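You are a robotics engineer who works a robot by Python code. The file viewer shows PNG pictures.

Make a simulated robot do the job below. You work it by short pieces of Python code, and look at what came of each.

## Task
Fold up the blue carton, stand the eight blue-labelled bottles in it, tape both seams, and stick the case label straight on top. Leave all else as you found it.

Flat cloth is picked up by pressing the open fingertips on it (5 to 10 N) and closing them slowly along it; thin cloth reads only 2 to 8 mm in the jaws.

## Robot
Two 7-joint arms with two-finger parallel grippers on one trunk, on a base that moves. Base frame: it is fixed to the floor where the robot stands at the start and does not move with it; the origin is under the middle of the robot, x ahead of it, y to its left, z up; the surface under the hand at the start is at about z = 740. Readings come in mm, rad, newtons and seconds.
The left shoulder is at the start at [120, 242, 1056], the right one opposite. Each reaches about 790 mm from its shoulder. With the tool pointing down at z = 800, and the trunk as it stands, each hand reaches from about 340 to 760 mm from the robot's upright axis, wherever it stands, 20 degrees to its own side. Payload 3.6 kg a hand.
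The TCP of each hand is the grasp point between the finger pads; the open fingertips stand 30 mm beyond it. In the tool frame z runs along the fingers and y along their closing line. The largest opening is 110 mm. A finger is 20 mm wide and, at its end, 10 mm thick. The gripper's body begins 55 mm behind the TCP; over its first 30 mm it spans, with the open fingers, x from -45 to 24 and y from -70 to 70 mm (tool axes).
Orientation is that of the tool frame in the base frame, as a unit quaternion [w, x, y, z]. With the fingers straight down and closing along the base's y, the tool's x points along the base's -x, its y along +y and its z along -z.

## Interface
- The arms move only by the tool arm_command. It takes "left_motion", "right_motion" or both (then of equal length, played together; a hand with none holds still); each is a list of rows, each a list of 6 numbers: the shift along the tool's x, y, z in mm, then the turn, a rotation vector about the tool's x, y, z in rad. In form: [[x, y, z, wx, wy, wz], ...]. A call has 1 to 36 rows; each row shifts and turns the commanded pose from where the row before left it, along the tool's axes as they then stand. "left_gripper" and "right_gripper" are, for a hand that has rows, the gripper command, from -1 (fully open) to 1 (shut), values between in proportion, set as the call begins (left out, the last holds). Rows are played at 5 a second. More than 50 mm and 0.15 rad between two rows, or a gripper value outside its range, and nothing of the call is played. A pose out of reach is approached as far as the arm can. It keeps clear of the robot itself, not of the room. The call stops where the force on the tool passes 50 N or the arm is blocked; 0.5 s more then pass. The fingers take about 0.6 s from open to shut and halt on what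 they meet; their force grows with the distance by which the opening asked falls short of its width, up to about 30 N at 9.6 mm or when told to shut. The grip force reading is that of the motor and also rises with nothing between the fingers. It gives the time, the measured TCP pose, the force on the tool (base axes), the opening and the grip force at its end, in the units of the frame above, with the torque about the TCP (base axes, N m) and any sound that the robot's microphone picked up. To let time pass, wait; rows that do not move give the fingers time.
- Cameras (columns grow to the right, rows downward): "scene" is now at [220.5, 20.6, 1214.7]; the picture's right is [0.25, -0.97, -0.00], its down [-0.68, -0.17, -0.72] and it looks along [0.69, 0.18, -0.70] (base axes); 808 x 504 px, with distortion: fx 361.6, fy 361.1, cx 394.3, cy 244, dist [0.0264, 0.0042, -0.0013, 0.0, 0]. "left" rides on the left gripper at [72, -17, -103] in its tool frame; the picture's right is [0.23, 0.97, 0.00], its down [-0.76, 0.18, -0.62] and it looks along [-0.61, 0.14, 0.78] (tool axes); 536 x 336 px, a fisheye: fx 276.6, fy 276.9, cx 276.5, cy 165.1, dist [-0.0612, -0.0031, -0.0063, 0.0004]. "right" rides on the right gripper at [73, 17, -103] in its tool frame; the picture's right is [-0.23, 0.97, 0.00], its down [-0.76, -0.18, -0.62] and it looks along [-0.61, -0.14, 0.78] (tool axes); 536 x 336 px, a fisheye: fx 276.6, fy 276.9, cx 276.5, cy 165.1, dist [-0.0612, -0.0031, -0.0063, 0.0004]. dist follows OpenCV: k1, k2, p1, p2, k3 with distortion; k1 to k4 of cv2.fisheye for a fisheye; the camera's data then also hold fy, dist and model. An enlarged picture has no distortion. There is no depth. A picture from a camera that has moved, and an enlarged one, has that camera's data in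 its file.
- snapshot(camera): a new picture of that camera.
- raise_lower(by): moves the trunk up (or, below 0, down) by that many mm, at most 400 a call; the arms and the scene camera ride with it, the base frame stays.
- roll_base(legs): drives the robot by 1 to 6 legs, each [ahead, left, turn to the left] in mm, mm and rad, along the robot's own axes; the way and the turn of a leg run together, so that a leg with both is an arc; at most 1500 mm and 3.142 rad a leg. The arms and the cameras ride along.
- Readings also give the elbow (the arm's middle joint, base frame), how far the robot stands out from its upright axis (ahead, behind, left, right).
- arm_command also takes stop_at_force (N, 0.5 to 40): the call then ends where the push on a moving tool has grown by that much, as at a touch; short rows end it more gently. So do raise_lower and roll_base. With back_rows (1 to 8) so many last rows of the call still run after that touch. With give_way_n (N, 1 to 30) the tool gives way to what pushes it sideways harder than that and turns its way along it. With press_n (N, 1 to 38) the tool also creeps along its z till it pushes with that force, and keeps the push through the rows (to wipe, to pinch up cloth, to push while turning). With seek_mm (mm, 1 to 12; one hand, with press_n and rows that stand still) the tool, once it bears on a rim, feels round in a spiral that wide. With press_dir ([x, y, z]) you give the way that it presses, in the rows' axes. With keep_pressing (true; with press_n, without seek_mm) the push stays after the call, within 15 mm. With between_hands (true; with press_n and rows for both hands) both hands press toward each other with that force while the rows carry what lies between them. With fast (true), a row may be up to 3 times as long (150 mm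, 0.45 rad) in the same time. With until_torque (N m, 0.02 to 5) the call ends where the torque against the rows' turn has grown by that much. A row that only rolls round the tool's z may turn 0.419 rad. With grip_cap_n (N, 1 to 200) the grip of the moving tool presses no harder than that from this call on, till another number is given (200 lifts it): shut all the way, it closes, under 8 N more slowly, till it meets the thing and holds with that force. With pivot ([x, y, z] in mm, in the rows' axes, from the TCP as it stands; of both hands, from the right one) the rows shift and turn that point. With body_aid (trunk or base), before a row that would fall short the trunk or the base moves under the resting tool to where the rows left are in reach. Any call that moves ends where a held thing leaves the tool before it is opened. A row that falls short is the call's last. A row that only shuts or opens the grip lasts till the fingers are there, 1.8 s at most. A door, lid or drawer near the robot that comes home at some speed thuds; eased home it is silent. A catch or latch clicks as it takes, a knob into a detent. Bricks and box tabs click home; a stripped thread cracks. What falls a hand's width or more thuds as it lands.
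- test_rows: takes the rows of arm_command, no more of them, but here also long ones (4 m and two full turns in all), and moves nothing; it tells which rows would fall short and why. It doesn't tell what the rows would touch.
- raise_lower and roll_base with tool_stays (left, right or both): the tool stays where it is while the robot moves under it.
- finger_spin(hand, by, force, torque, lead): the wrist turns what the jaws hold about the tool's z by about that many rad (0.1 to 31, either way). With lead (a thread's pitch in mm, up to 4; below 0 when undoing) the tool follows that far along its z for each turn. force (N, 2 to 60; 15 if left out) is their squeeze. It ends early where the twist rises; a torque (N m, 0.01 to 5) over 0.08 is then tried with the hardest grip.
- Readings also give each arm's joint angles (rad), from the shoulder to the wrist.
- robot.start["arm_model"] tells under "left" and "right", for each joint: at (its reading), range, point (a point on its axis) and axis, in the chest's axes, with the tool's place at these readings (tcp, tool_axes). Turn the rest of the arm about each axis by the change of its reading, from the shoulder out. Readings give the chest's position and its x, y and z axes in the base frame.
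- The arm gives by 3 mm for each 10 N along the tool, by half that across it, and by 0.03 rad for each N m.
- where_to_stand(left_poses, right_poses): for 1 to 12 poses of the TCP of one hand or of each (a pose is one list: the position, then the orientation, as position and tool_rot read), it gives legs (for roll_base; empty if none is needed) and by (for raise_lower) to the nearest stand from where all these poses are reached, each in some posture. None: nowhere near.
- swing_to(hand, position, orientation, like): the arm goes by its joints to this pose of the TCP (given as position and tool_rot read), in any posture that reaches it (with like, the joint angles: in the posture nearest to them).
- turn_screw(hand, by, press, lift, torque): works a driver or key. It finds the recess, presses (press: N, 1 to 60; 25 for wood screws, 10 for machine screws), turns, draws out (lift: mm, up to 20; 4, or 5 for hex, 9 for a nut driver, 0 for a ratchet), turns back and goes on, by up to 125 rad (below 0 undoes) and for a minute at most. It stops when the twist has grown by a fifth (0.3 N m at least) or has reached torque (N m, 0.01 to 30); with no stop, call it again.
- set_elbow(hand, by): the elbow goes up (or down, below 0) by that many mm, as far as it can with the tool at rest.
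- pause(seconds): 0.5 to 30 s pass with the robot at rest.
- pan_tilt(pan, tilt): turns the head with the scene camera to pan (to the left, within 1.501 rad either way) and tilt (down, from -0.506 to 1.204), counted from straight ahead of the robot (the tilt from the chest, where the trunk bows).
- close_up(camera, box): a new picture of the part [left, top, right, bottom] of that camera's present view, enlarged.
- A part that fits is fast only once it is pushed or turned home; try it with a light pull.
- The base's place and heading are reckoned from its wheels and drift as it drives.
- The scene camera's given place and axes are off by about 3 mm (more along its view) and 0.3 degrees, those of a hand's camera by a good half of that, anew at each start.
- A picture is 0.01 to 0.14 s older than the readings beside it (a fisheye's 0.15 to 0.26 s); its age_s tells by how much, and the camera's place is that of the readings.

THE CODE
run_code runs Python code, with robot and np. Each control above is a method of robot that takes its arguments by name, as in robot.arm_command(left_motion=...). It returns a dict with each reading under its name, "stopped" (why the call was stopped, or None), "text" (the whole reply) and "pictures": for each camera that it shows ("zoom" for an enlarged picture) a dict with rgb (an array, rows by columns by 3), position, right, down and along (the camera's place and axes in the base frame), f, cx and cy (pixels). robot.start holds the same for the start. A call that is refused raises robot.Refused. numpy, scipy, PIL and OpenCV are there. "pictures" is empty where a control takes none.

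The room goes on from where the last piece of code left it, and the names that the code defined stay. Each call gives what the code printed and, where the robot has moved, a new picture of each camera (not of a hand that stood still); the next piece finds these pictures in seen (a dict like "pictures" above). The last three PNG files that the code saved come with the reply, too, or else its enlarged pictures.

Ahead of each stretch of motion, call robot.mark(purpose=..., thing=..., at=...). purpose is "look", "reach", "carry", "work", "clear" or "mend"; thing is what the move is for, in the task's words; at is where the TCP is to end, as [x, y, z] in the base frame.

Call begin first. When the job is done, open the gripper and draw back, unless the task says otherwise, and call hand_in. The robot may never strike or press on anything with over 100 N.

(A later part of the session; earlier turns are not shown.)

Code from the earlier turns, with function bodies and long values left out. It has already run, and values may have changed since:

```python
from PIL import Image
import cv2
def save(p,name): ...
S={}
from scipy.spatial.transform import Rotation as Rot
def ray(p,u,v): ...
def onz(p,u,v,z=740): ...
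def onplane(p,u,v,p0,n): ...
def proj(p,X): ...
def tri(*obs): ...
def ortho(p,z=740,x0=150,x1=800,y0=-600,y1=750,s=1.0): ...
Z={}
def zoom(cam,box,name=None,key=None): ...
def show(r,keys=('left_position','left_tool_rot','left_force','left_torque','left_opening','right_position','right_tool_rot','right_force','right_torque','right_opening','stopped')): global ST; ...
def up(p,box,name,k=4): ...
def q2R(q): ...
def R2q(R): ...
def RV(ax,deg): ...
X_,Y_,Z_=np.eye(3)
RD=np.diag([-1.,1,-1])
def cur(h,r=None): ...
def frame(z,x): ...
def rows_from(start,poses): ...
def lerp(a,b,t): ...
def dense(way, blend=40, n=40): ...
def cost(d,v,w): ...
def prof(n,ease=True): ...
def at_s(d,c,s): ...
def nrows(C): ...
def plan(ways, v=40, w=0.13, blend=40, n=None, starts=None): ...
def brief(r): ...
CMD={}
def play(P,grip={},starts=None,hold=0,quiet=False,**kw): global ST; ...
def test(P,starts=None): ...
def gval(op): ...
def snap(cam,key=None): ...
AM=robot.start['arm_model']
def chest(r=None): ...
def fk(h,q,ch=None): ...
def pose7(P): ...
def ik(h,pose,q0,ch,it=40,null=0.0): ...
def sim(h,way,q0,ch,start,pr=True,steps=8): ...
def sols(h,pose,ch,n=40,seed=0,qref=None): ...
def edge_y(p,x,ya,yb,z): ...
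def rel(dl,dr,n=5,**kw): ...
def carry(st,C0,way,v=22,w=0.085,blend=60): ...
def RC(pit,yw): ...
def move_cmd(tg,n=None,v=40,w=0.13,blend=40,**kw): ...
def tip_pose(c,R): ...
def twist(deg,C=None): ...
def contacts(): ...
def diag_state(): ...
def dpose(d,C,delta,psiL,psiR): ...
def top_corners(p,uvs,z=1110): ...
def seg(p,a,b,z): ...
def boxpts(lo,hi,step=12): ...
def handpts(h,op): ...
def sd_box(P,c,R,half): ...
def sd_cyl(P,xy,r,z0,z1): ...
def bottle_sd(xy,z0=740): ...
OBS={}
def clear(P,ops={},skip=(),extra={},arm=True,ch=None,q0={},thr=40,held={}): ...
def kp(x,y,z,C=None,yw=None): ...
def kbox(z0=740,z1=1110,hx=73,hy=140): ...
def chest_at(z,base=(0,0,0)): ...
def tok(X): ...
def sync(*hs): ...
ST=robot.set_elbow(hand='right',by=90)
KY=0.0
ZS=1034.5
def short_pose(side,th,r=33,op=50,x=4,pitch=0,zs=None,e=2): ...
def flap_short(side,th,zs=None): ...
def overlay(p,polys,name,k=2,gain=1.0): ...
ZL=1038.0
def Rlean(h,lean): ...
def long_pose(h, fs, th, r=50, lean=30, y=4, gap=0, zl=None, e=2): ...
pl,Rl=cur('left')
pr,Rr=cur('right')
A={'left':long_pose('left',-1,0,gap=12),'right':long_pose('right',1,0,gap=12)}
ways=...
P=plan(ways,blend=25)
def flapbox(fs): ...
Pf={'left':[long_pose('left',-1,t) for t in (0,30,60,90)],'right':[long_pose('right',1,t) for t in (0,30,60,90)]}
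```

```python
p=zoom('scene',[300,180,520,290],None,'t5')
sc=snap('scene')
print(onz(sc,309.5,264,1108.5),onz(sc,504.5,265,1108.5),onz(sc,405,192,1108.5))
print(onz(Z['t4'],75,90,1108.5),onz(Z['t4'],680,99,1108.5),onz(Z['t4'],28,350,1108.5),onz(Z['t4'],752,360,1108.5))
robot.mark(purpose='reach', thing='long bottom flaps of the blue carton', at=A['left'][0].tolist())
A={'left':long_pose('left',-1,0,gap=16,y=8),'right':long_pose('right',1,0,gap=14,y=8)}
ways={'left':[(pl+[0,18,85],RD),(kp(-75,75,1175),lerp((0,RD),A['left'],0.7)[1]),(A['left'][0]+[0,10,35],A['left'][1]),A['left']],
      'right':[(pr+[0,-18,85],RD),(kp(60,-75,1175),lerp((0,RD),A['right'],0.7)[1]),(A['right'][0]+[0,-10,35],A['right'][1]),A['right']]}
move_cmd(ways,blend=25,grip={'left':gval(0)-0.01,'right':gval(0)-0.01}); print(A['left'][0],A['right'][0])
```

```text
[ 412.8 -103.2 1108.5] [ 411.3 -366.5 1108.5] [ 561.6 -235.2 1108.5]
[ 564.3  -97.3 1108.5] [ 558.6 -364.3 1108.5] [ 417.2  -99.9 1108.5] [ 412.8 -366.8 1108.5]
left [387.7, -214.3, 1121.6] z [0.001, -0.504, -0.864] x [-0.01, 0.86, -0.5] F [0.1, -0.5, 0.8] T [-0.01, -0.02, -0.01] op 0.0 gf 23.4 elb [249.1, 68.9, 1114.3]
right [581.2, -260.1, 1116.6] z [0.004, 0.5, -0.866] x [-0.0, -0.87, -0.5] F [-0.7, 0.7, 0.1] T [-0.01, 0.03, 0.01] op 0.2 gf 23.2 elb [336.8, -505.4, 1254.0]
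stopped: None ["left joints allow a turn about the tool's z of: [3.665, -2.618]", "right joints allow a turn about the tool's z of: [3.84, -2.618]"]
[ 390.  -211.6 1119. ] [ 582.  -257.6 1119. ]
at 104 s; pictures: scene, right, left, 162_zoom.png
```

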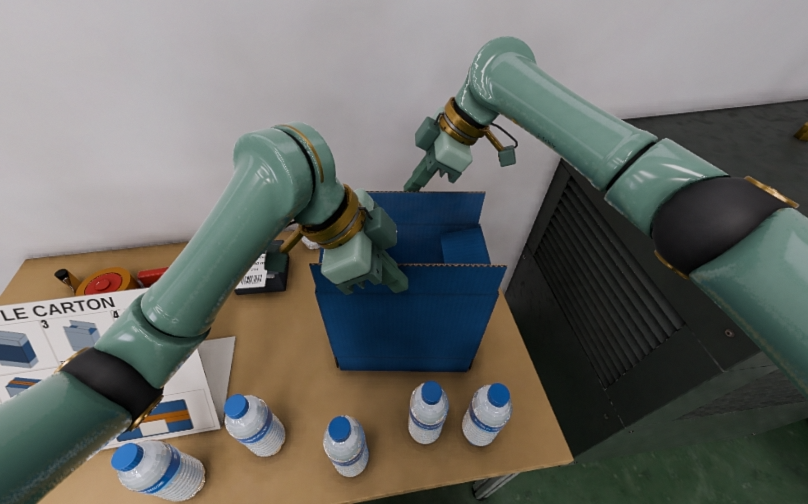

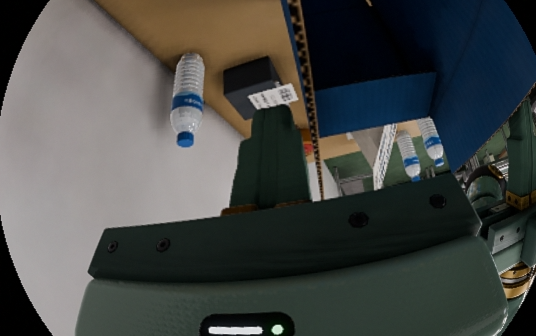

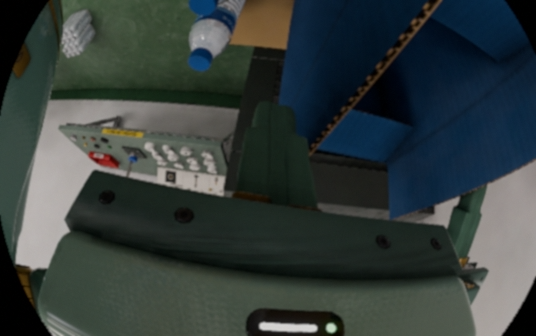

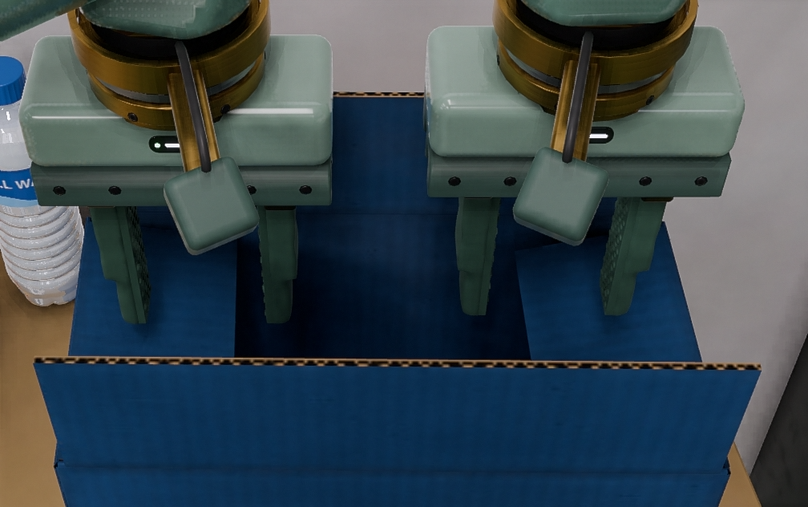

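```python
robot.mark(purpose='work', thing='long bottom flaps of the blue carton', at=long_pose('left',-1,90,y=8)[0].tolist())
sync()
P={h:[long_pose(h,fs,0,gap=g,y=8,r=52) for g in (10,3)]+[long_pose(h,fs,t,y=8,r=52) for t in (6,16,28,40,52,63,73,81,86)] for h,fs in (('left',-1),('right',1))}
play(P,starts=dict(CMD),hold=3);
p=zoom('scene',[290,190,530,340],'a.png')
```

```text
left [461.0, -212.0, 1076.6] z [-0.004, -0.501, -0.865] x [0.01, 0.87, -0.5] F [-5.4, -0.6, 5.0] T [-0.05, 0.16, -0.03] op 0.0 gf 23.2 elb [250.2, 29.8, 1110.8]
right [512.7, -258.2, 1079.8] z [0.01, 0.505, -0.863] x [0.01, -0.86, -0.5] F [6.5, 1.3, 5.0] T [0.07, -0.15, -0.05] op 0.2 gf 23.1 elb [306.3, -556.4, 1214.0]
stopped: None ["left joints allow a turn about the tool's z of: [2.967, -2.967]", "right joints allow a turn about the tool's z of: [3.84, -2.793]"]
at 107 s; pictures: scene, right, left, a.png
```

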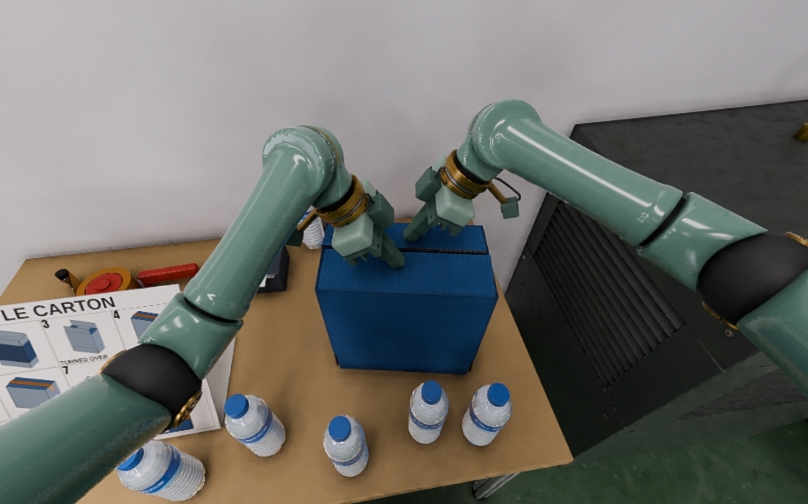

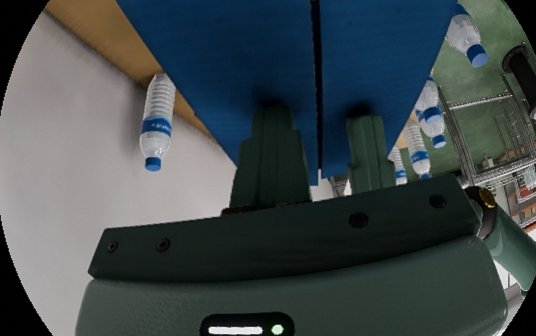

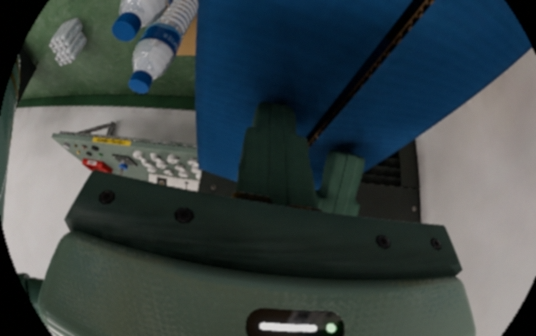

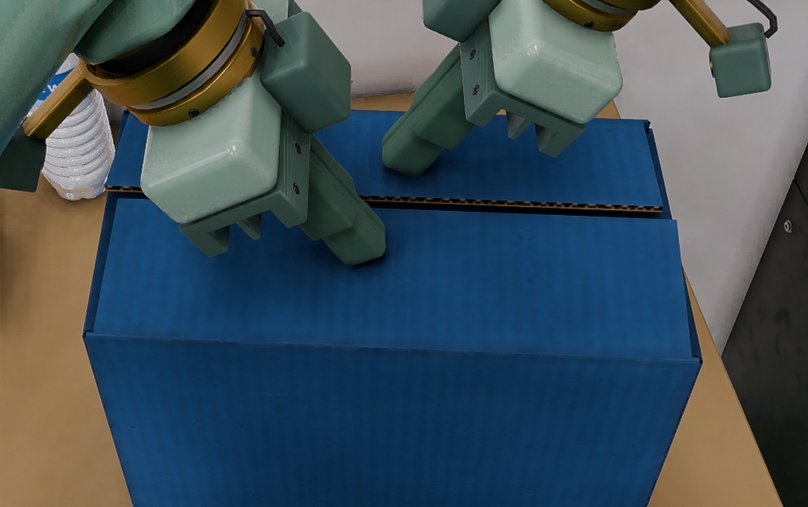

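```python
p=zoom('scene',[290,190,530,340],None,'t6')
for n,uv,z in (('near L corner',(84,336),1039),('near R corner',(701,360),1039),('far R corner',(648,121),1039),('near flap R end',(677,220),1047),('far flap R end',(662,207),1051),('near flap L end',(117,198),1047),('far flap L end',(107,187),1051)):
    print(n,tok(onz(p,*uv,z)))
zoom('right',[280,130,360,200],'a.png');
```

```text
near L corner [ -69.1  136.2 1039. ]
near R corner [ -81.5 -137.2 1039. ]
far R corner [  65.  -137.2 1039. ]
near flap R end [  -8.2 -137.9 1047. ]
far flap R end [  -3.6 -130.8 1051. ]
near flap L end [   5.3  129.8 1047. ]
far flap L end [   8.8  134.5 1051. ]
at 107 s; pictures: a.png
```

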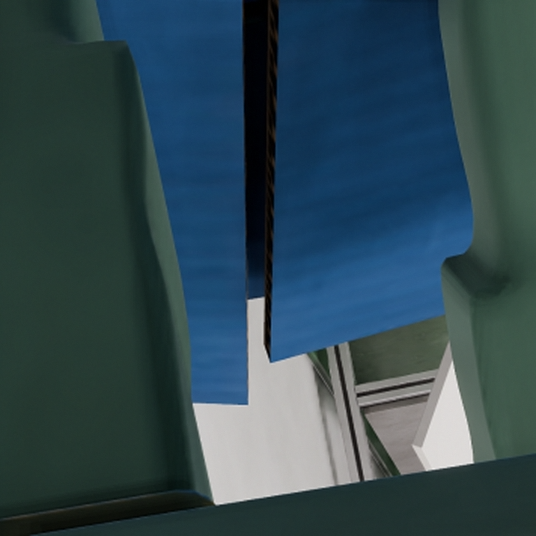

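```python
move_cmd({'left':[(CMD['left'][0]+[0,3.5,-6],CMD['left'][1])],'right':[(CMD['right'][0]+[0,-3.5,-9],CMD['right'][1])]},n=4,hold=4)
p=zoom('scene',[290,190,530,340],'a.png','t7')
```

```text
left [462.1, -210.0, 1071.3] z [0.0, -0.508, -0.862] x [0.01, 0.86, -0.51] F [-1.9, -4.1, 6.4] T [-0.15, 0.04, 0.0] op 0.0 gf 23.3 elb [247.7, 32.9, 1106.9]
right [509.9, -259.5, 1070.9] z [0.004, 0.507, -0.862] x [0.01, -0.86, -0.51] F [1.8, 3.5, 6.4] T [0.15, -0.05, -0.06] op 0.2 gf 23.5 elb [303.8, -556.0, 1205.4]
stopped: None ["left joints allow a turn about the tool's z of: [2.967, -2.967]", "right joints allow a turn about the tool's z of: [4.014, -2.793]"]
at 109 s; pictures: scene, right, left, a.png
```

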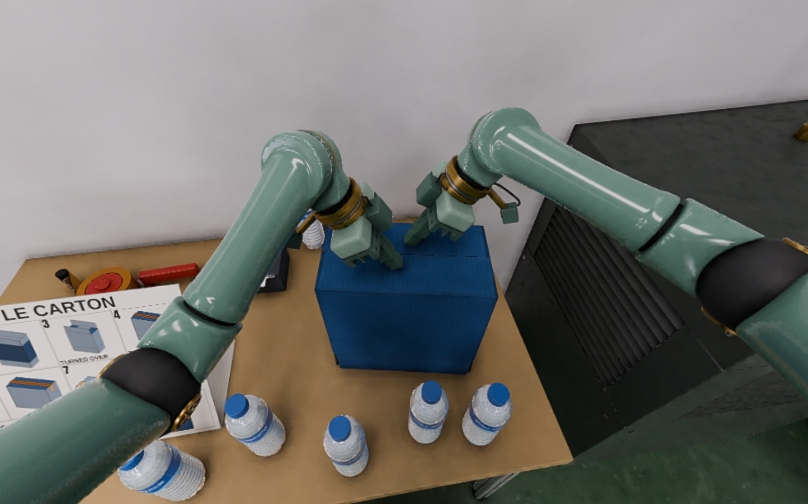

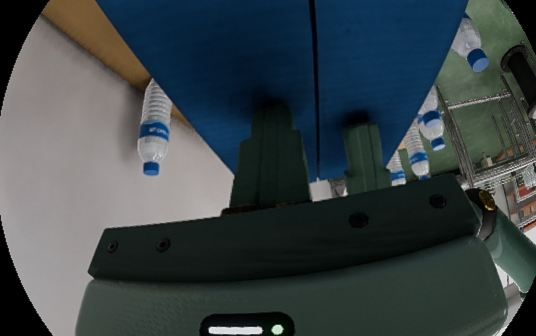

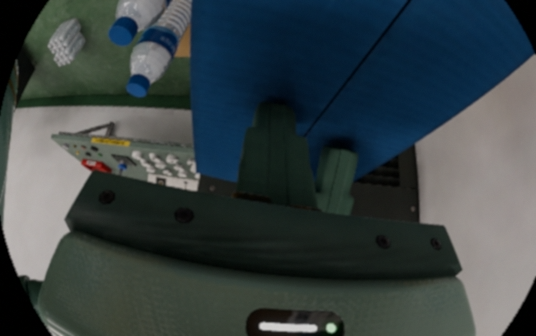

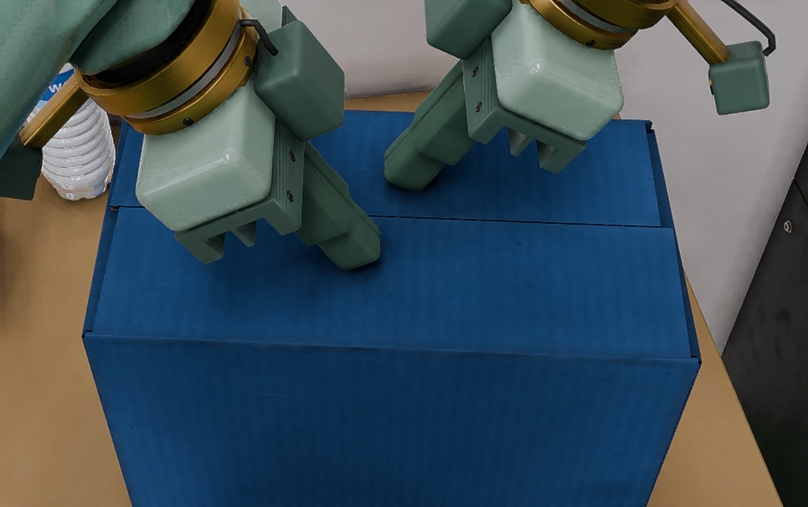

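```python
move_cmd({'left':[(CMD['left'][0]+[0,4.5,-1.5],CMD['left'][1])],'right':[(CMD['right'][0]+[0,-4.5,-1.5],CMD['right'][1])]},n=4,hold=4)
p=zoom('scene',[290,190,530,340],'a.png','t8')
```

```text
left [462.5, -206.6, 1070.2] z [0.0, -0.508, -0.862] x [0.01, 0.86, -0.51] F [0.1, -3.4, 7.2] T [-0.18, -0.02, 0.0] op 0.0 gf 23.3 elb [245.5, 36.9, 1108.5]
right [510.4, -262.6, 1070.7] z [0.001, 0.51, -0.86] x [0.01, -0.86, -0.51] F [-0.2, 4.6, 8.2] T [0.19, 0.0, 0.0] op 0.2 gf 23.1 elb [303.1, -559.5, 1209.9]
stopped: None ["left joints allow a turn about the tool's z of: [2.967, -2.967]", "right joints allow a turn about the tool's z of: [4.014, -2.793]"]
at 110 s; pictures: scene, left, a.png
```

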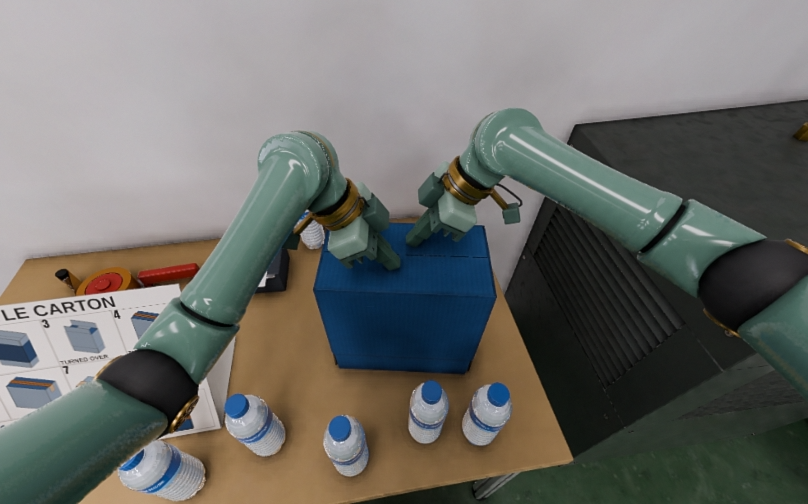

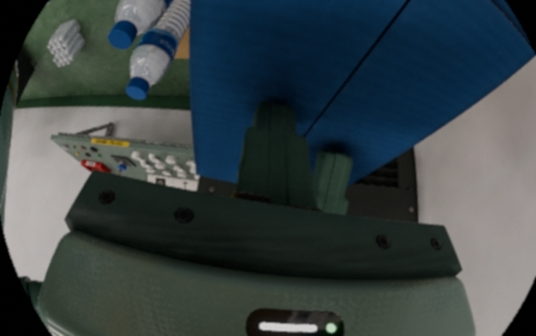

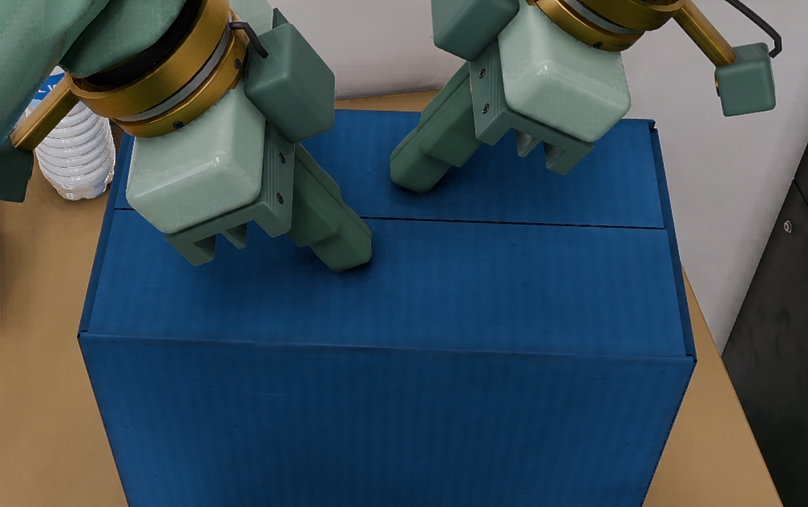

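```python
move_cmd({'left':[(CMD['left'][0]+[0,0,-3.5],CMD['left'][1])],'right':[(CMD['right'][0]+[0,0,-3.5],CMD['right'][1])]},n=3,hold=4)
p=zoom('scene',[290,190,530,340],'a.png','t9')
```

```text
left [462.5, -206.7, 1069.4] z [0.003, -0.51, -0.86] x [0.01, 0.86, -0.51] F [-0.2, -5.8, 11.4] T [-0.25, 0.01, 0.01] op 0.0 gf 23.6 elb [246.0, 36.6, 1108.4]
right [510.2, -262.6, 1070.4] z [0.003, 0.511, -0.859] x [0.01, -0.86, -0.51] F [-0.4, 3.7, 13.6] T [0.27, 0.02, 0.03] op 0.2 gf 23.4 elb [304.8, -559.0, 1206.9]
stopped: None ["left joints allow a turn about the tool's z of: [2.967, -2.967]", "right joints allow a turn about the tool's z of: [4.014, -2.793]"]
at 112 s; pictures: scene, a.png
```

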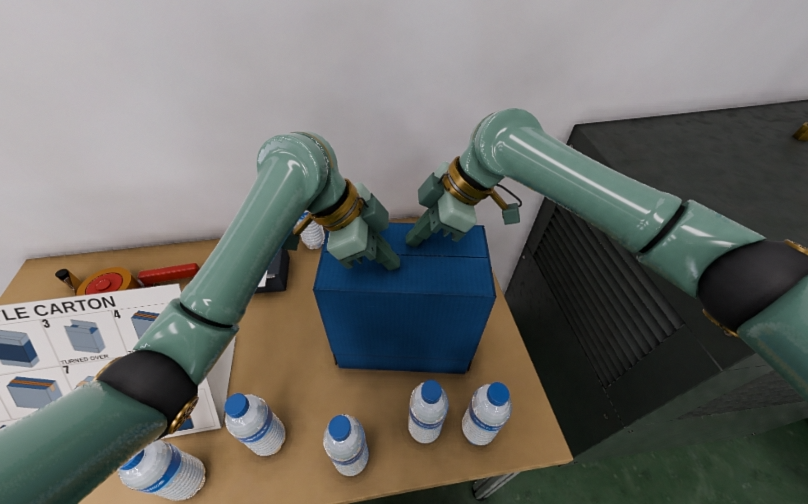

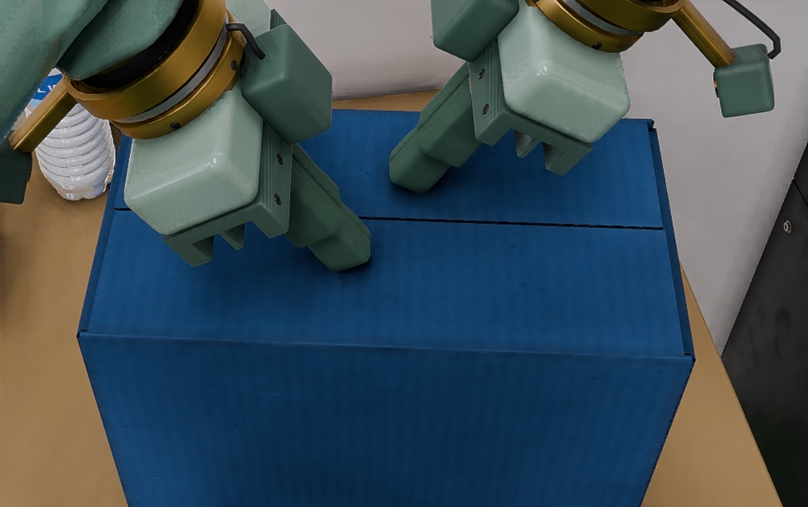

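```python
robot.mark(purpose='clear', thing='long bottom flaps of the blue carton', at=[440,-60,1260])
P={h:[long_pose(h,fs,t,y=15,r=52) for t in (88,78,64,50,38)] for h,fs in (('left',-1),('right',1))}
st={h:P[h][-1] for h in P}
RL0=RV(Z_,-90)@RD; RR0=RV(Z_,90)@RD
P2=plan({'left':[(st['left'][0]+[-5,25,60],st['left'][1]),(np.array([440,-60,1260.]),RL0)],'right':[(st['right'][0]+[0,-25,60],st['right'][1]),(np.array([430,-400,1340.]),RR0)]},starts=st)
P={h:P[h]+P2[h] for h in P}
r=test(P)
play(P,starts=dict(CMD),grip={'left':0.9,'right':0.9}); print(ST['left_joint angles'],ST['right_joint angles'])
S['rw2']=snap('right'); S['lw2']=snap('left'); S['M2']=snap('scene')
save(S['rw2'],'a.png'); up(S['rw2'],(336,0,536,250),'a.png',4); up(S['lw2'],(0,0,200,250),'b.png',4); zoom('scene',[290,170,530,380],'c.png','t10');
```

```text
every row is in reach
left [442.2, -61.9, 1259.8] z [-0.003, 0.0, -1.0] x [0.0, 1.0, 0.0] F [0.4, -0.5, -1.3] T [-0.01, 0.01, 0.03] op 6.1 gf 0.0 elb [310.8, 179.8, 1355.7]
right [428.0, -396.9, 1338.7] z [-0.0, -0.003, -1.0] x [-0.0, -1.0, 0.0] F [-0.7, 0.1, 1.1] T [0.01, -0.01, -0.01] op 5.8 gf 0.1 elb [279.7, -627.6, 1441.7]
stopped: None ["left joints allow a turn about the tool's z of: [3.84, -3.491]", "right joints allow a turn about the tool's z of: [3.142, -3.491]"]
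[1.649, 0.607, -1.26, 1.758, 2.587, -2.419, 0.522] [2.012, 0.667, -1.489, 1.705, 2.798, -2.337, 0.401]
at 115 s; pictures: scene, right, left, a.png, b.png, c.png
```

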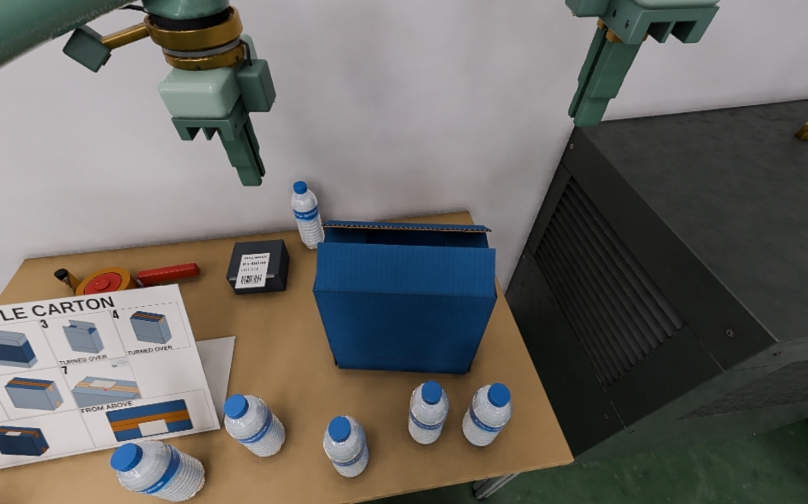

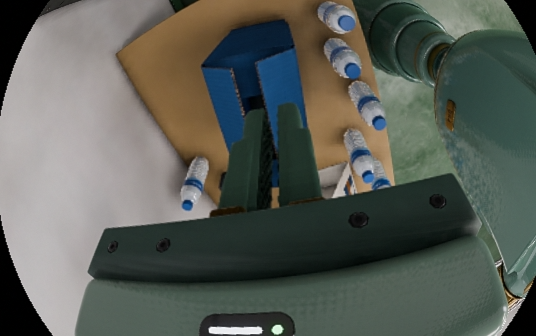

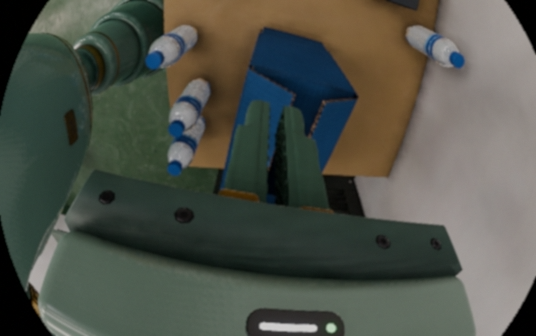

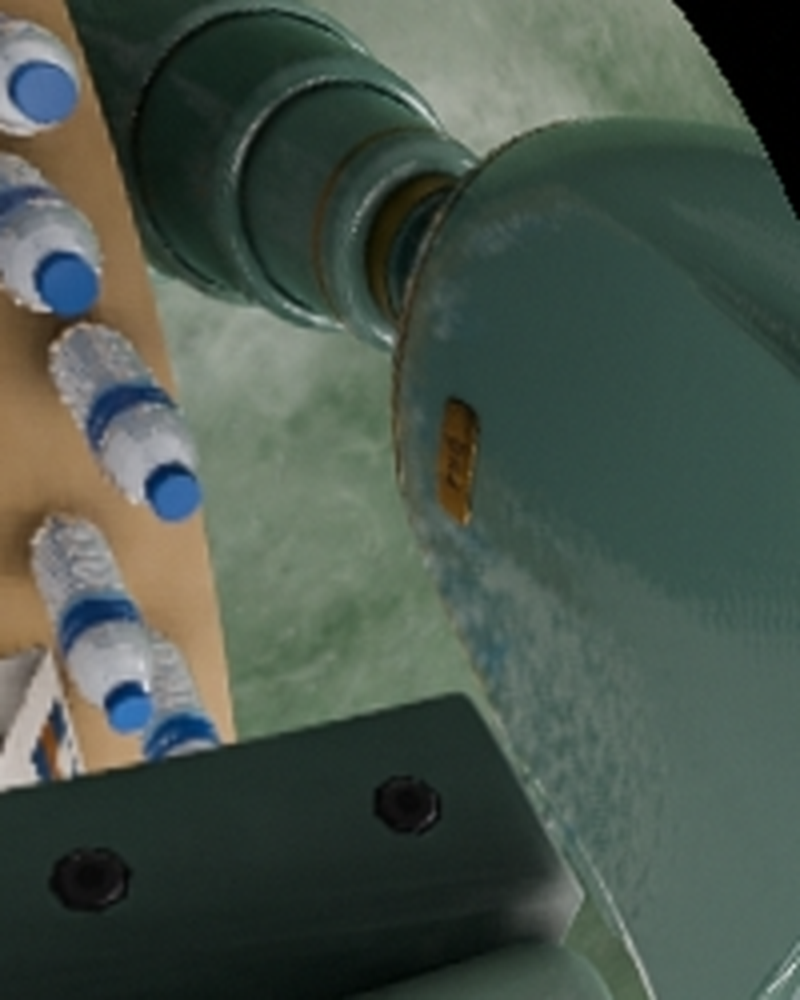

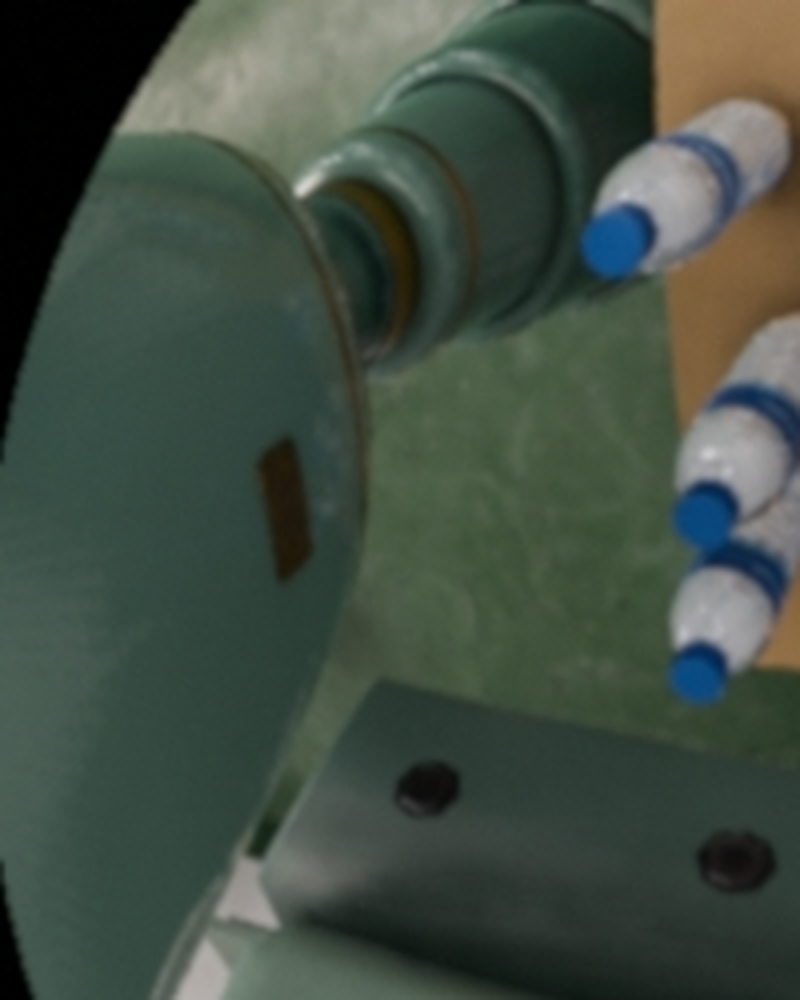

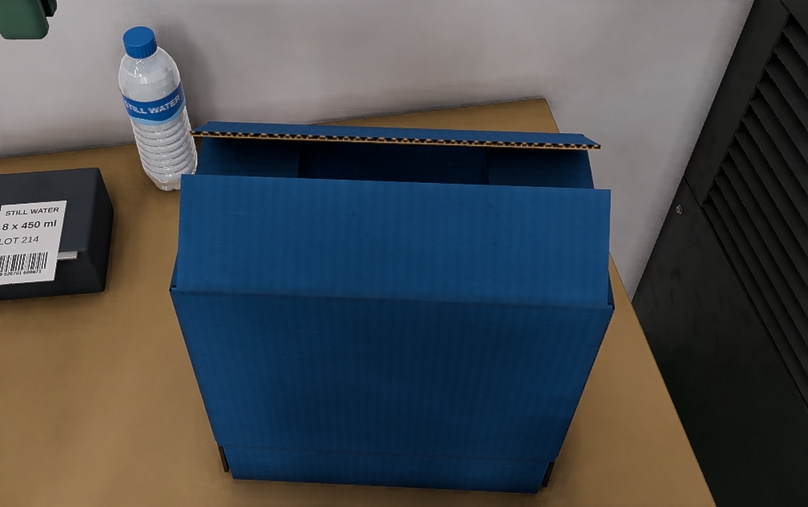

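```python
print('badge',tri((S['rw2'],450.5,115),(S['lw2'],71,127)))
print('chest low front',tri((S['rw2'],434,100),(S['lw2'],92,105)))
def ring(r,z,cx=1,cy=-218.6): return [np.array([cx+r*np.cos(t),cy+r*np.sin(t),z]) for t in np.linspace(-2.2,2.2,14)]
for k,uv in (('rw2',(396,47)),('rw2',(369,38)),('rw2',(414,55)),('rw2',(428,62)),('lw2',(140,52)),('lw2',(119,60)),('lw2',(104,66))):
    print(k,uv,onplane(S[k],*uv,[0,-218.6,0],Y_))
overlay(S['rw2'],[ring(110,z) for z in (400,600,740,900)],'a.png')
overlay(S['lw2'],[ring(110,z) for z in (400,600,740,900)],'b.png')
print('flap edges',tri((S['rw2'],231,69),(S['M2'],487,231)),tri((S['rw2'],255,62),(S['M2'],494,249)))
print(tri((S['lw2'],295,93),(S['M2'],317,243)),tri((S['lw2'],324,100),(S['M2'],322,226)))
```

```text
badge (array([ 145. , -217.4, 1065.5]), [2.4, 2.4])
chest low front (array([ 146.6, -214.5,  997.3]), [1.5, 1.5])
rw2 (396, 47) [  81.5 -218.6  627.9]
rw2 (369, 38) [ 127.7 -218.6  478.7]
rw2 (414, 55) [  61.5 -218.6  722.9]
rw2 (428, 62) [  49.  -218.6  790.3]
lw2 (140, 52) [  94.3 -218.6  680.6]
lw2 (119, 60) [  66.7 -218.6  756.2]
lw2 (104, 66) [  47.4 -218.6  803.8]
flap edges (array([ 502.7, -365.6, 1075.3]), [1.9, 1.9]) (array([ 466.1, -368.6, 1076.3]), [0.2, 0.2])
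(array([ 471. , -101.7, 1084.6]), [0.1, 0.1]) (array([ 506. , -103.5, 1083.5]), [1.4, 1.4])
at 115 s; pictures: a.png, b.png
```

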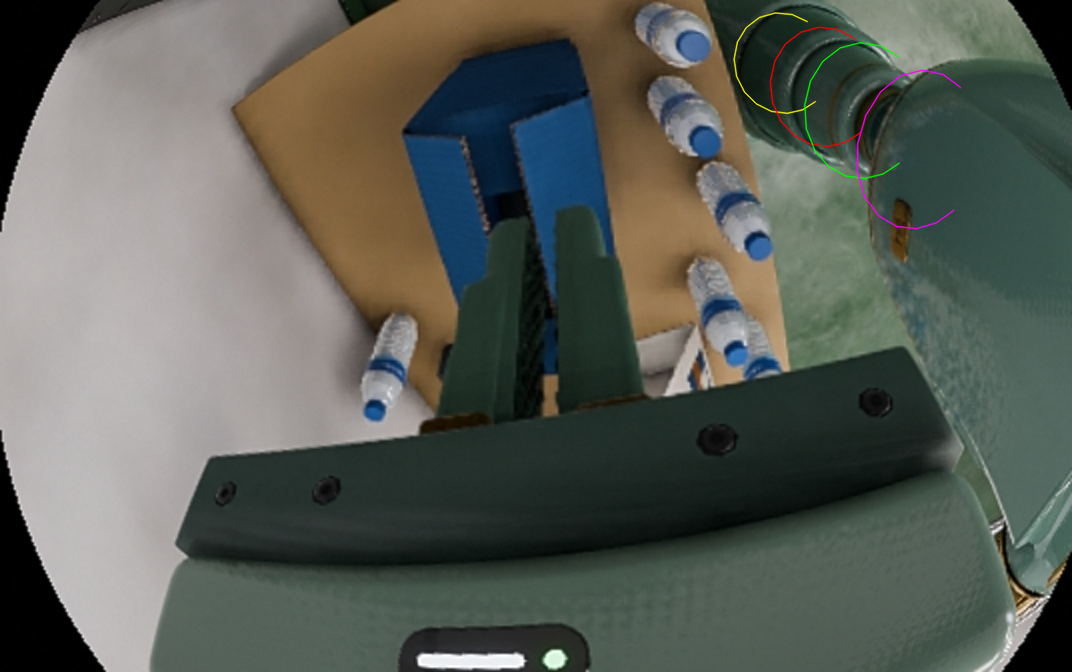

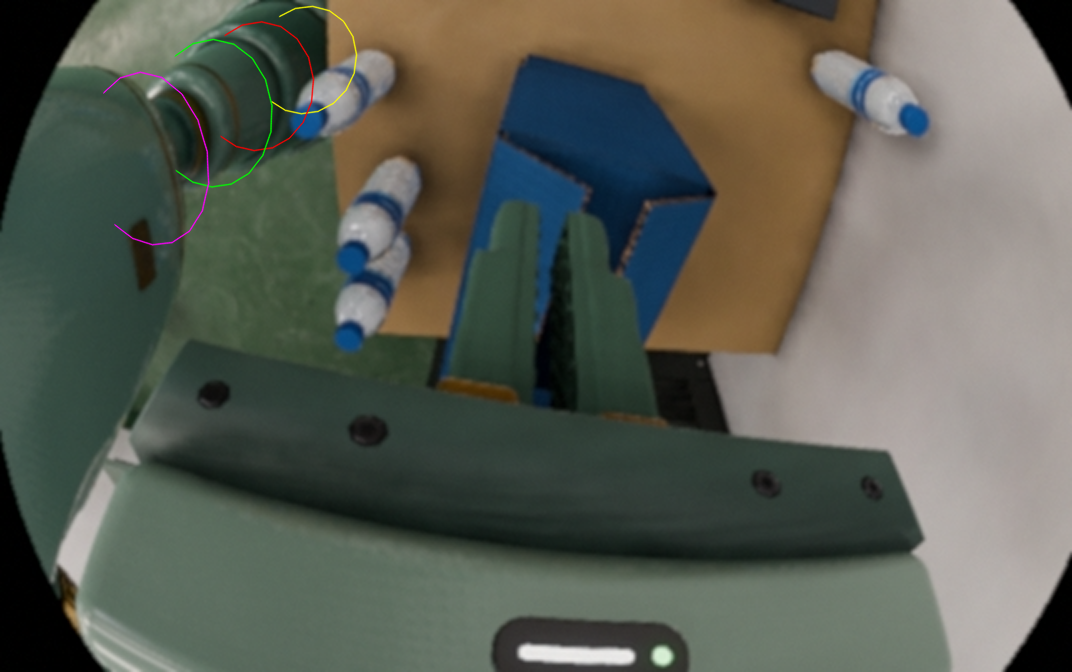

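```python
GA=np.array([-0.205,0.979,0]); GA/=np.linalg.norm(GA); GB=np.cross(Z_,GA); GH=np.array([647,333,767.])
def gun_grasp(gam,a=27,z=775,pitch=0):
    g=np.radians(gam); R=frame(np.cos(g)*GA-np.sin(g)*Z_,np.sin(g)*GA+np.cos(g)*Z_)
    R=RV(GA,-pitch)@R
    return (np.r_[(GH+a*GA)[:2],z],R)
def arm_clear(pts,f):
    fo=np.array([pts[3]+(pts[5]-pts[3])*t for t in np.linspace(0,1,21)]); rf=np.interp(np.linspace(0,1,21),[0,0.12,0.25,0.8,1],[54,50,43,36,45])
    up_=np.array([pts[1]+(pts[3]-pts[1])*t for t in np.linspace(0.2,1,12)])
    return min((f(fo)-rf).min(),(f(up_)-55).min())
def swivels(h,pose,ch,q0):
    out=[]
    for q3 in np.linspace(-1.2,-2.55,7):
        q=np.array(q0,float); q[2]=q3; rg=np.array(AM[h]['range'])
        for _ in range(60):
            p,R,pts,ax=fk(h,q,ch); e=np.r_[(pose[0]-p)/300,Rot.from_matrix(pose[1]@R.T).as_rotvec()]
            if np.linalg.norm(e)<1e-3: break
            J=np.vstack([np.cross(ax,p-pts).T/300,ax.T]); J[:,2]=0
            dq=J.T@np.linalg.solve(J@J.T+1e-4*np.eye(6),e); q=np.clip(q+dq*min(1,0.3/np.abs(dq).max()),rg[:,0],rg[:,1])
        if np.linalg.norm(e)<3e-3: out.append((q,pts)); q0=q
    return out
for cz in (1060,1100,1130):
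  for by in (0,):
    for gam,pit in ((55,0),(55,10),(65,0),(65,10),(75,0),(90,0)):
        ch=chest_at(cz,(0,by,0)); o=swivels('left',gun_grasp(gam,pitch=pit),ch,[1.3,0.5,-1.3,1.0,1.6,-1.5,0])
        print(cz,by,gam,pit,[(round(q[2],1),int(pts[3][2]),int(arm_clear(pts,OBS['card']))) for q,pts in o[::2]], np.round(o[-1][0],2).tolist() if o else None)
```

```text
1060 0 55 0 [(np.float64(-1.2), 953, -47), (np.float64(-1.6), 998, -56), (np.float64(-2.1), 1042, -20), (np.float64(-2.6), 1080, 14)] [2.02, 0.3, -2.55, 0.99, 2.29, -1.61, -0.31]
1060 0 55 10 [(np.float64(-1.2), 945, -53), (np.float64(-1.6), 997, -52), (np.float64(-2.1), 1049, -16), (np.float64(-2.6), 1096, 23)] [2.08, 0.35, -2.55, 1.19, 2.07, -1.48, -0.1]
1060 0 65 0 [(np.float64(-1.2), 961, -55), (np.float64(-1.6), 1008, -54), (np.float64(-2.1), 1054, -10), (np.float64(-2.6), 1095, 25)] [2.07, 0.38, -2.55, 1.06, 2.33, -1.45, -0.43]
1060 0 65 10 [(np.float64(-1.2), 954, -52), (np.float64(-1.6), 1008, -51), (np.float64(-2.1), 1060, -8), (np.float64(-2.6), 1110, 33)] [2.13, 0.44, -2.55, 1.26, 2.06, -1.31, -0.22]
1060 0 75 0 [(np.float64(-1.2), 968, -51), (np.float64(-1.6), 1015, -46), (np.float64(-2.1), 1061, -5), (np.float64(-2.6), 1103, 31)] [2.11, 0.46, -2.55, 1.1, 2.39, -1.32, -0.56]
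1060 0 90 0 [(np.float64(-1.2), 975, -50), (np.float64(-1.6), 1020, -42), (np.float64(-2.1), 1064, -4), (np.float64(-2.6), 1106, 31)] [2.13, 0.56, -2.55, 1.12, 2.56, -1.17, -0.82]
1100 0 55 0 [(np.float64(-1.2), 983, -52), (np.float64(-1.6), 1015, -47), (np.float64(-2.1), 1047, -19), (np.float64(-2.6), 1073, 3)] [1.82, 0.22, -2.55, 0.74, 2.31, -1.57, -0.41]
1100 0 55 10 [(np.float64(-1.2), 972, -49), (np.float64(-1.6), 1016, -50), (np.float64(-2.1), 1059, -11), (np.float64(-2.6), 1096, 19)] [1.9, 0.29, -2.55, 0.99, 2.07, -1.43, -0.18]
1100 0 65 0 [(np.float64(-1.2), 989, -49), (np.float64(-1.6), 1026, -39), (np.float64(-2.1), 1062, -6), (np.float64(-2.6), 1092, 20)] [1.89, 0.31, -2.55, 0.84, 2.36, -1.42, -0.52]
1100 0 65 10 [(np.float64(-1.2), 979, -49), (np.float64(-1.6), 1026, -40), (np.float64(-2.1), 1073, 0), (np.float64(-2.6), 1114, 33)] [1.96, 0.38, -2.55, 1.09, 2.07, -1.25, -0.29]
1100 0 75 0 [(np.float64(-1.2), 994, -51), (np.float64(-1.6), 1033, -32), (np.float64(-2.1), 1071, 1), (np.float64(-2.6), 1104, 30)] [1.93, 0.38, -2.55, 0.9, 2.44, -1.29, -0.65]
1100 0 90 0 [(np.float64(-1.2), 1000, -51), (np.float64(-1.6), 1039, -28), (np.float64(-2.1), 1076, 4), (np.float64(-2.6), 1110, 33)] [1.95, 0.49, -2.55, 0.93, 2.63, -1.14, -0.91]
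1130 0 55 0 [(np.float64(-1.2), 1015, -48), (np.float64(-1.6), 1026, -41), (np.float64(-2.1), 1036, -33), (np.float64(-2.6), 1044, -26)] [1.6, 0.12, -2.55, 0.36, 2.38, -1.6, -0.57]
1130 0 55 10 [(np.float64(-1.2), 995, -51), (np.float64(-1.6), 1029, -42), (np.float64(-2.1), 1062, -12), (np.float64(-2.6), 1089, 10)] [1.75, 0.23, -2.55, 0.79, 2.1, -1.39, -0.27]
1130 0 65 0 [(np.float64(-1.2), 1014, -50), (np.float64(-1.6), 1038, -29), (np.float64(-2.1), 1060, -10), (np.float64(-2.6), 1079, 5)] [1.71, 0.23, -2.55, 0.59, 2.42, -1.43, -0.62]
1130 0 65 10 [(np.float64(-1.2), 1000, -43), (np.float64(-1.6), 1040, -30), (np.float64(-2.1), 1078, 1), (np.float64(-2.6), 1112, 28)] [1.82, 0.32, -2.55, 0.92, 2.11, -1.21, -0.37]
1130 0 75 0 [(np.float64(-1.2), 1017, -47), (np.float64(-1.6), 1046, -22), (np.float64(-2.1), 1073, 1), (np.float64(-2.6), 1096, 21)] [1.77, 0.31, -2.55, 0.69, 2.51, -1.29, -0.74]
1130 0 90 0 [(np.float64(-1.2), 1021, -40), (np.float64(-1.6), 1051, -18), (np.float64(-2.1), 1080, 6), (np.float64(-2.6), 1104, 27)] [1.79, 0.42, -2.55, 0.74, 2.72, -1.16, -1.0]
at 115 s; pictures: none, as the robot has not moved
```

```python
c,Cx=chest()
for k,uvs in (('rw2',[(434,110),(435,90),(439,70),(447,52),(457,41),(468,34),(480,30)]),('lw2',[(91,125),(91,100),(86,75),(77,53),(66,41),(52,34)])):
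    for uv in uvs: print(k,uv,Cx.T@(onplane(S[k],*uv,[146.6,-214.5,997.3],Cx[:,2])-c))
for k,uvs in (('rw2',[(436,125),(445,150),(456,175),(480,220),(500,260),(505,275)]),('lw2',[(88,150),(75,180),(62,210),(45,240),(30,275)])):
    for uv in uvs: print('sil',k,uv,Cx.T@(onplane(S[k],*uv,c,Y_)-c))
p=zoom('right',[400,10,536,330],'a.png'); p=zoom('left',[0,10,140,330],'b.png')
```

```text
rw2 (434, 110) [ 145.4   26.3 -335.2]
rw2 (435, 90) [ 145.3  -19.5 -335.2]
rw2 (439, 70) [ 136.4  -62.3 -335.2]
rw2 (447, 52) [ 116.3  -99.6 -335.2]
rw2 (457, 41) [  90.  -122.8 -335.2]
rw2 (468, 34) [  59.3 -138.9 -335.2]
rw2 (480, 30) [  23.2 -150.1 -335.2]
lw2 (91, 125) [ 134.5  -39.7 -335.2]
lw2 (91, 100) [ 142.1   13.2 -335.2]
lw2 (86, 75) [ 134.4   61.2 -335.2]
lw2 (77, 53) [ 114.   102.1 -335.2]
lw2 (66, 41) [  85.2  125.8 -335.2]
lw2 (52, 34) [  43.9  142.9 -335.2]
sil rw2 (436, 125) [ 188.1    0.  -242.7]
sil rw2 (445, 150) [ 203.3    0.  -174.5]
sil rw2 (456, 175) [ 210.4    0.  -119.1]
sil rw2 (480, 220) [209.4   0.  -37.4]
sil rw2 (500, 260) [204.1   0.   24.4]
sil rw2 (505, 275) [204.    0.   45.5]
sil lw2 (88, 150) [ 203.5    0.  -219.9]
sil lw2 (75, 180) [ 213.8    0.  -160.4]
sil lw2 (62, 210) [ 219.    0. -111.]
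sil lw2 (45, 240) [214.3   0.  -65.1]
sil lw2 (30, 275) [210.3   0.  -16. ]
at 115 s; pictures: a.png, b.png
```

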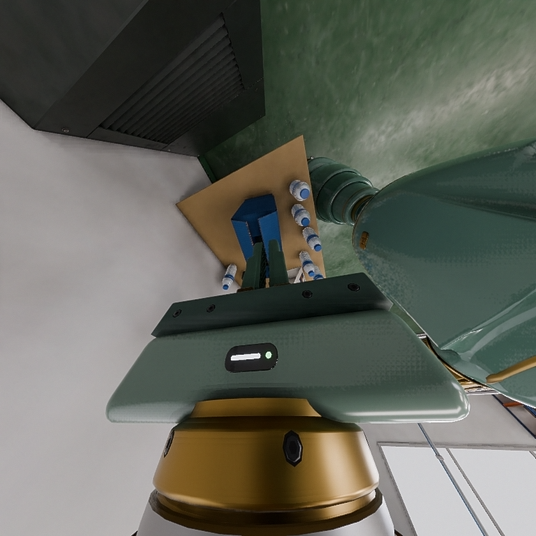

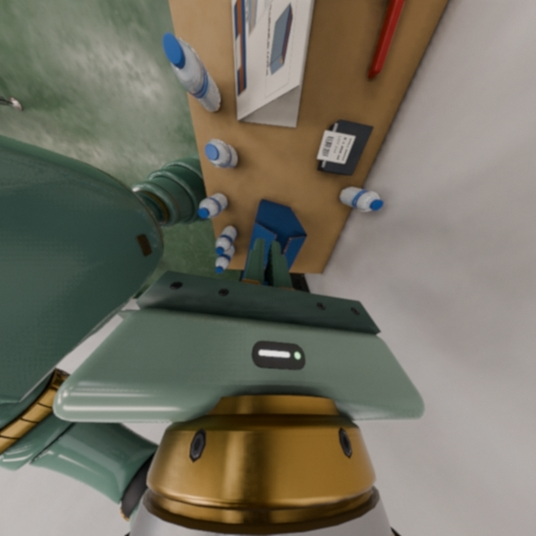

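```python
def torso_clear(cz,base):
    c,Cx=chest_at(cz,base); a=np.linspace(-np.pi,np.pi,36)
    P=np.array([c+Cx@np.array([148*np.cos(t),(150 if z<-150 else 180)*np.sin(t),z]) for t in a for z in np.linspace(-340,0,14)])
    P=np.vstack([P,[[base[0]+100*np.cos(t),base[1]+110*np.sin(t),z] for t in a for z in (700,740)]])
    d={k:f(P).min() for k,f in OBS.items()}; k=min(d,key=d.get); return k,round(float(d[k]))
print('start',torso_clear(1061,(0,0,0)))
for cz in (1100,1140,1180):
  for bx,by,hd in ((0,0,-20),(0,0,-30),(0,40,-30),(-10,60,-40),(20,0,-30)):
    for gam in (55,):
        b=(bx,by,np.radians(hd)); ch=chest_at(cz,b); o=swivels('left',gun_grasp(gam),ch,[1.3,0.9,-1.3,1.3,1.6,-1.5,0])
        print(cz,(bx,by,hd),torso_clear(cz,b),[(float(round(q[2],1)),int(pts[3][2]),int(arm_clear(pts,OBS['card']))) for q,pts in o[2::2]], np.round(o[-1][0],2).tolist() if o else None)
```

```text
start ('table', 4)
1100 (0, 0, -20) ('table', 17) [(-1.6, 1039, -19), (-2.1, 1075, 13), (-2.6, 1113, 47)] [2.02, 0.91, -2.55, 1.31, 2.0, -1.56, -0.15]
1100 (0, 0, -30) ('table', 17) [(-1.6, 1059, 0), (-2.1, 1078, 17), (-2.6, 1104, 39)] [2.12, 1.27, -2.55, 1.45, 1.86, -1.65, -0.1]
1100 (0, 40, -30) ('table', 11) [(-1.6, 1054, -2), (-2.1, 1078, 18), (-2.6, 1109, 43)] [2.1, 1.19, -2.55, 1.48, 1.91, -1.67, -0.01]
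1100 (-10, 60, -40) ('table', 18) [(-1.6, 1075, 15), (-2.1, 1079, 19), (-2.6, 1087, 25)] [2.21, 1.51, -2.55, 1.54, 1.83, -1.81, 0.02]
1100 (20, 0, -30) ('table', 1) [(-1.6, 1064, 5), (-2.1, 1079, 18), (-2.6, 1101, 36)] [2.15, 1.34, -2.55, 1.55, 1.82, -1.71, -0.03]
1140 (0, 0, -20) ('table', 44) [(-1.6, 1057, -3), (-2.1, 1091, 31), (-2.6, 1124, 61)] [1.83, 0.8, -2.55, 1.13, 2.04, -1.44, -0.25]
1140 (0, 0, -30) ('table', 45) [(-1.6, 1078, 20), (-2.1, 1102, 43), (-2.6, 1129, 67)] [1.89, 1.13, -2.55, 1.29, 1.89, -1.46, -0.18]
1140 (0, 40, -30) ('table', 43) [(-1.6, 1074, 18), (-2.1, 1101, 43), (-2.6, 1132, 70)] [1.9, 1.06, -2.55, 1.32, 1.94, -1.49, -0.09]
1140 (-10, 60, -40) ('b_l1', 48) [(-1.6, 1095, 38), (-2.1, 1109, 51), (-2.6, 1128, 66)] [1.95, 1.33, -2.55, 1.4, 1.86, -1.54, -0.06]
1140 (20, 0, -30) ('table', 40) [(-1.6, 1084, 27), (-2.1, 1105, 47), (-2.6, 1132, 69)] [1.93, 1.19, -2.55, 1.4, 1.84, -1.5, -0.1]
1180 (0, 0, -20) ('table', 67) [(-1.6, 1072, 6), (-2.1, 1099, 33), (-2.6, 1123, 56)] [1.62, 0.67, -2.55, 0.88, 2.13, -1.35, -0.37]
1180 (0, 0, -30) ('table', 67) [(-1.6, 1093, 31), (-2.1, 1118, 56), (-2.6, 1142, 79)] [1.68, 0.99, -2.55, 1.09, 1.98, -1.31, -0.28]
1180 (0, 40, -30) ('b_l1', 51) [(-1.6, 1089, 33), (-2.1, 1117, 61), (-2.6, 1144, 86)] [1.69, 0.92, -2.55, 1.13, 2.01, -1.35, -0.19]
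1180 (-10, 60, -40) ('b_l1', 56) [(-1.6, 1109, 55), (-2.1, 1128, 73), (-2.6, 1150, 92)] [1.71, 1.17, -2.55, 1.22, 1.93, -1.35, -0.15]
1180 (20, 0, -30) ('table', 48) [(-1.6, 1099, 42), (-2.1, 1123, 67), (-2.6, 1149, 91)] [1.71, 1.05, -2.55, 1.22, 1.9, -1.33, -0.19]
at 115 s; pictures: none, as the robot has not moved
```

```python
for cz in (1200,1230):
  for bx,by,hd in ((10,20,-40),(20,0,-40),(10,30,-48)):
        b=(bx,by,np.radians(hd)); ch=chest_at(cz,b); o=swivels('left',gun_grasp(55),ch,[1.3,0.9,-1.3,1.3,1.6,-1.5,0])
        print(cz,(bx,by,hd),torso_clear(cz,b),[(float(round(q[2],1)),int(pts[3][2]),int(arm_clear(pts,OBS['card']))) for q,pts in o[::2]], np.round(o[2][0],2).tolist() if o else None)
print(ST['robot x, y, heading'])
```

```text
1200 (10, 20, -40) ('table', 54) [(-1.2, 1110, 53), (-1.6, 1127, 70), (-2.1, 1143, 86), (-2.6, 1161, 103)] [1.01, 1.32, -1.65, 1.2, 1.69, -1.52, -0.14]
1200 (20, 0, -40) ('table', 48) [(-1.2, 1119, 61), (-1.6, 1133, 75), (-2.1, 1147, 89), (-2.6, 1163, 104)] [0.98, 1.36, -1.65, 1.23, 1.67, -1.47, -0.16]
1200 (10, 30, -48) ('b_l1', 52) [(-1.2, 1144, 89), (-1.6, 1151, 95), (-2.1, 1158, 102), (-2.6, 1167, 109)] [0.86, 1.47, -1.65, 1.28, 1.73, -1.36, -0.15]
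1230 (10, 20, -40) ('table', 54) [(-1.2, 1113, 52), (-1.6, 1132, 72), (-2.1, 1149, 89), (-2.6, 1166, 103)] [0.94, 1.21, -1.65, 1.04, 1.69, -1.45, -0.2]
1230 (20, 0, -40) ('table', 48) [(-1.2, 1121, 59), (-1.6, 1138, 78), (-2.1, 1154, 93), (-2.6, 1169, 107)] [0.91, 1.25, -1.65, 1.08, 1.67, -1.41, -0.22]
1230 (10, 30, -48) ('table', 53) [(-1.2, 1143, 84), (-1.6, 1154, 96), (-2.1, 1165, 105), (-2.6, 1176, 115)] [0.8, 1.36, -1.65, 1.14, 1.74, -1.31, -0.19]
[1.0, -218.5, 0.002]
at 115 s; pictures: none, as the robot has not moved
```

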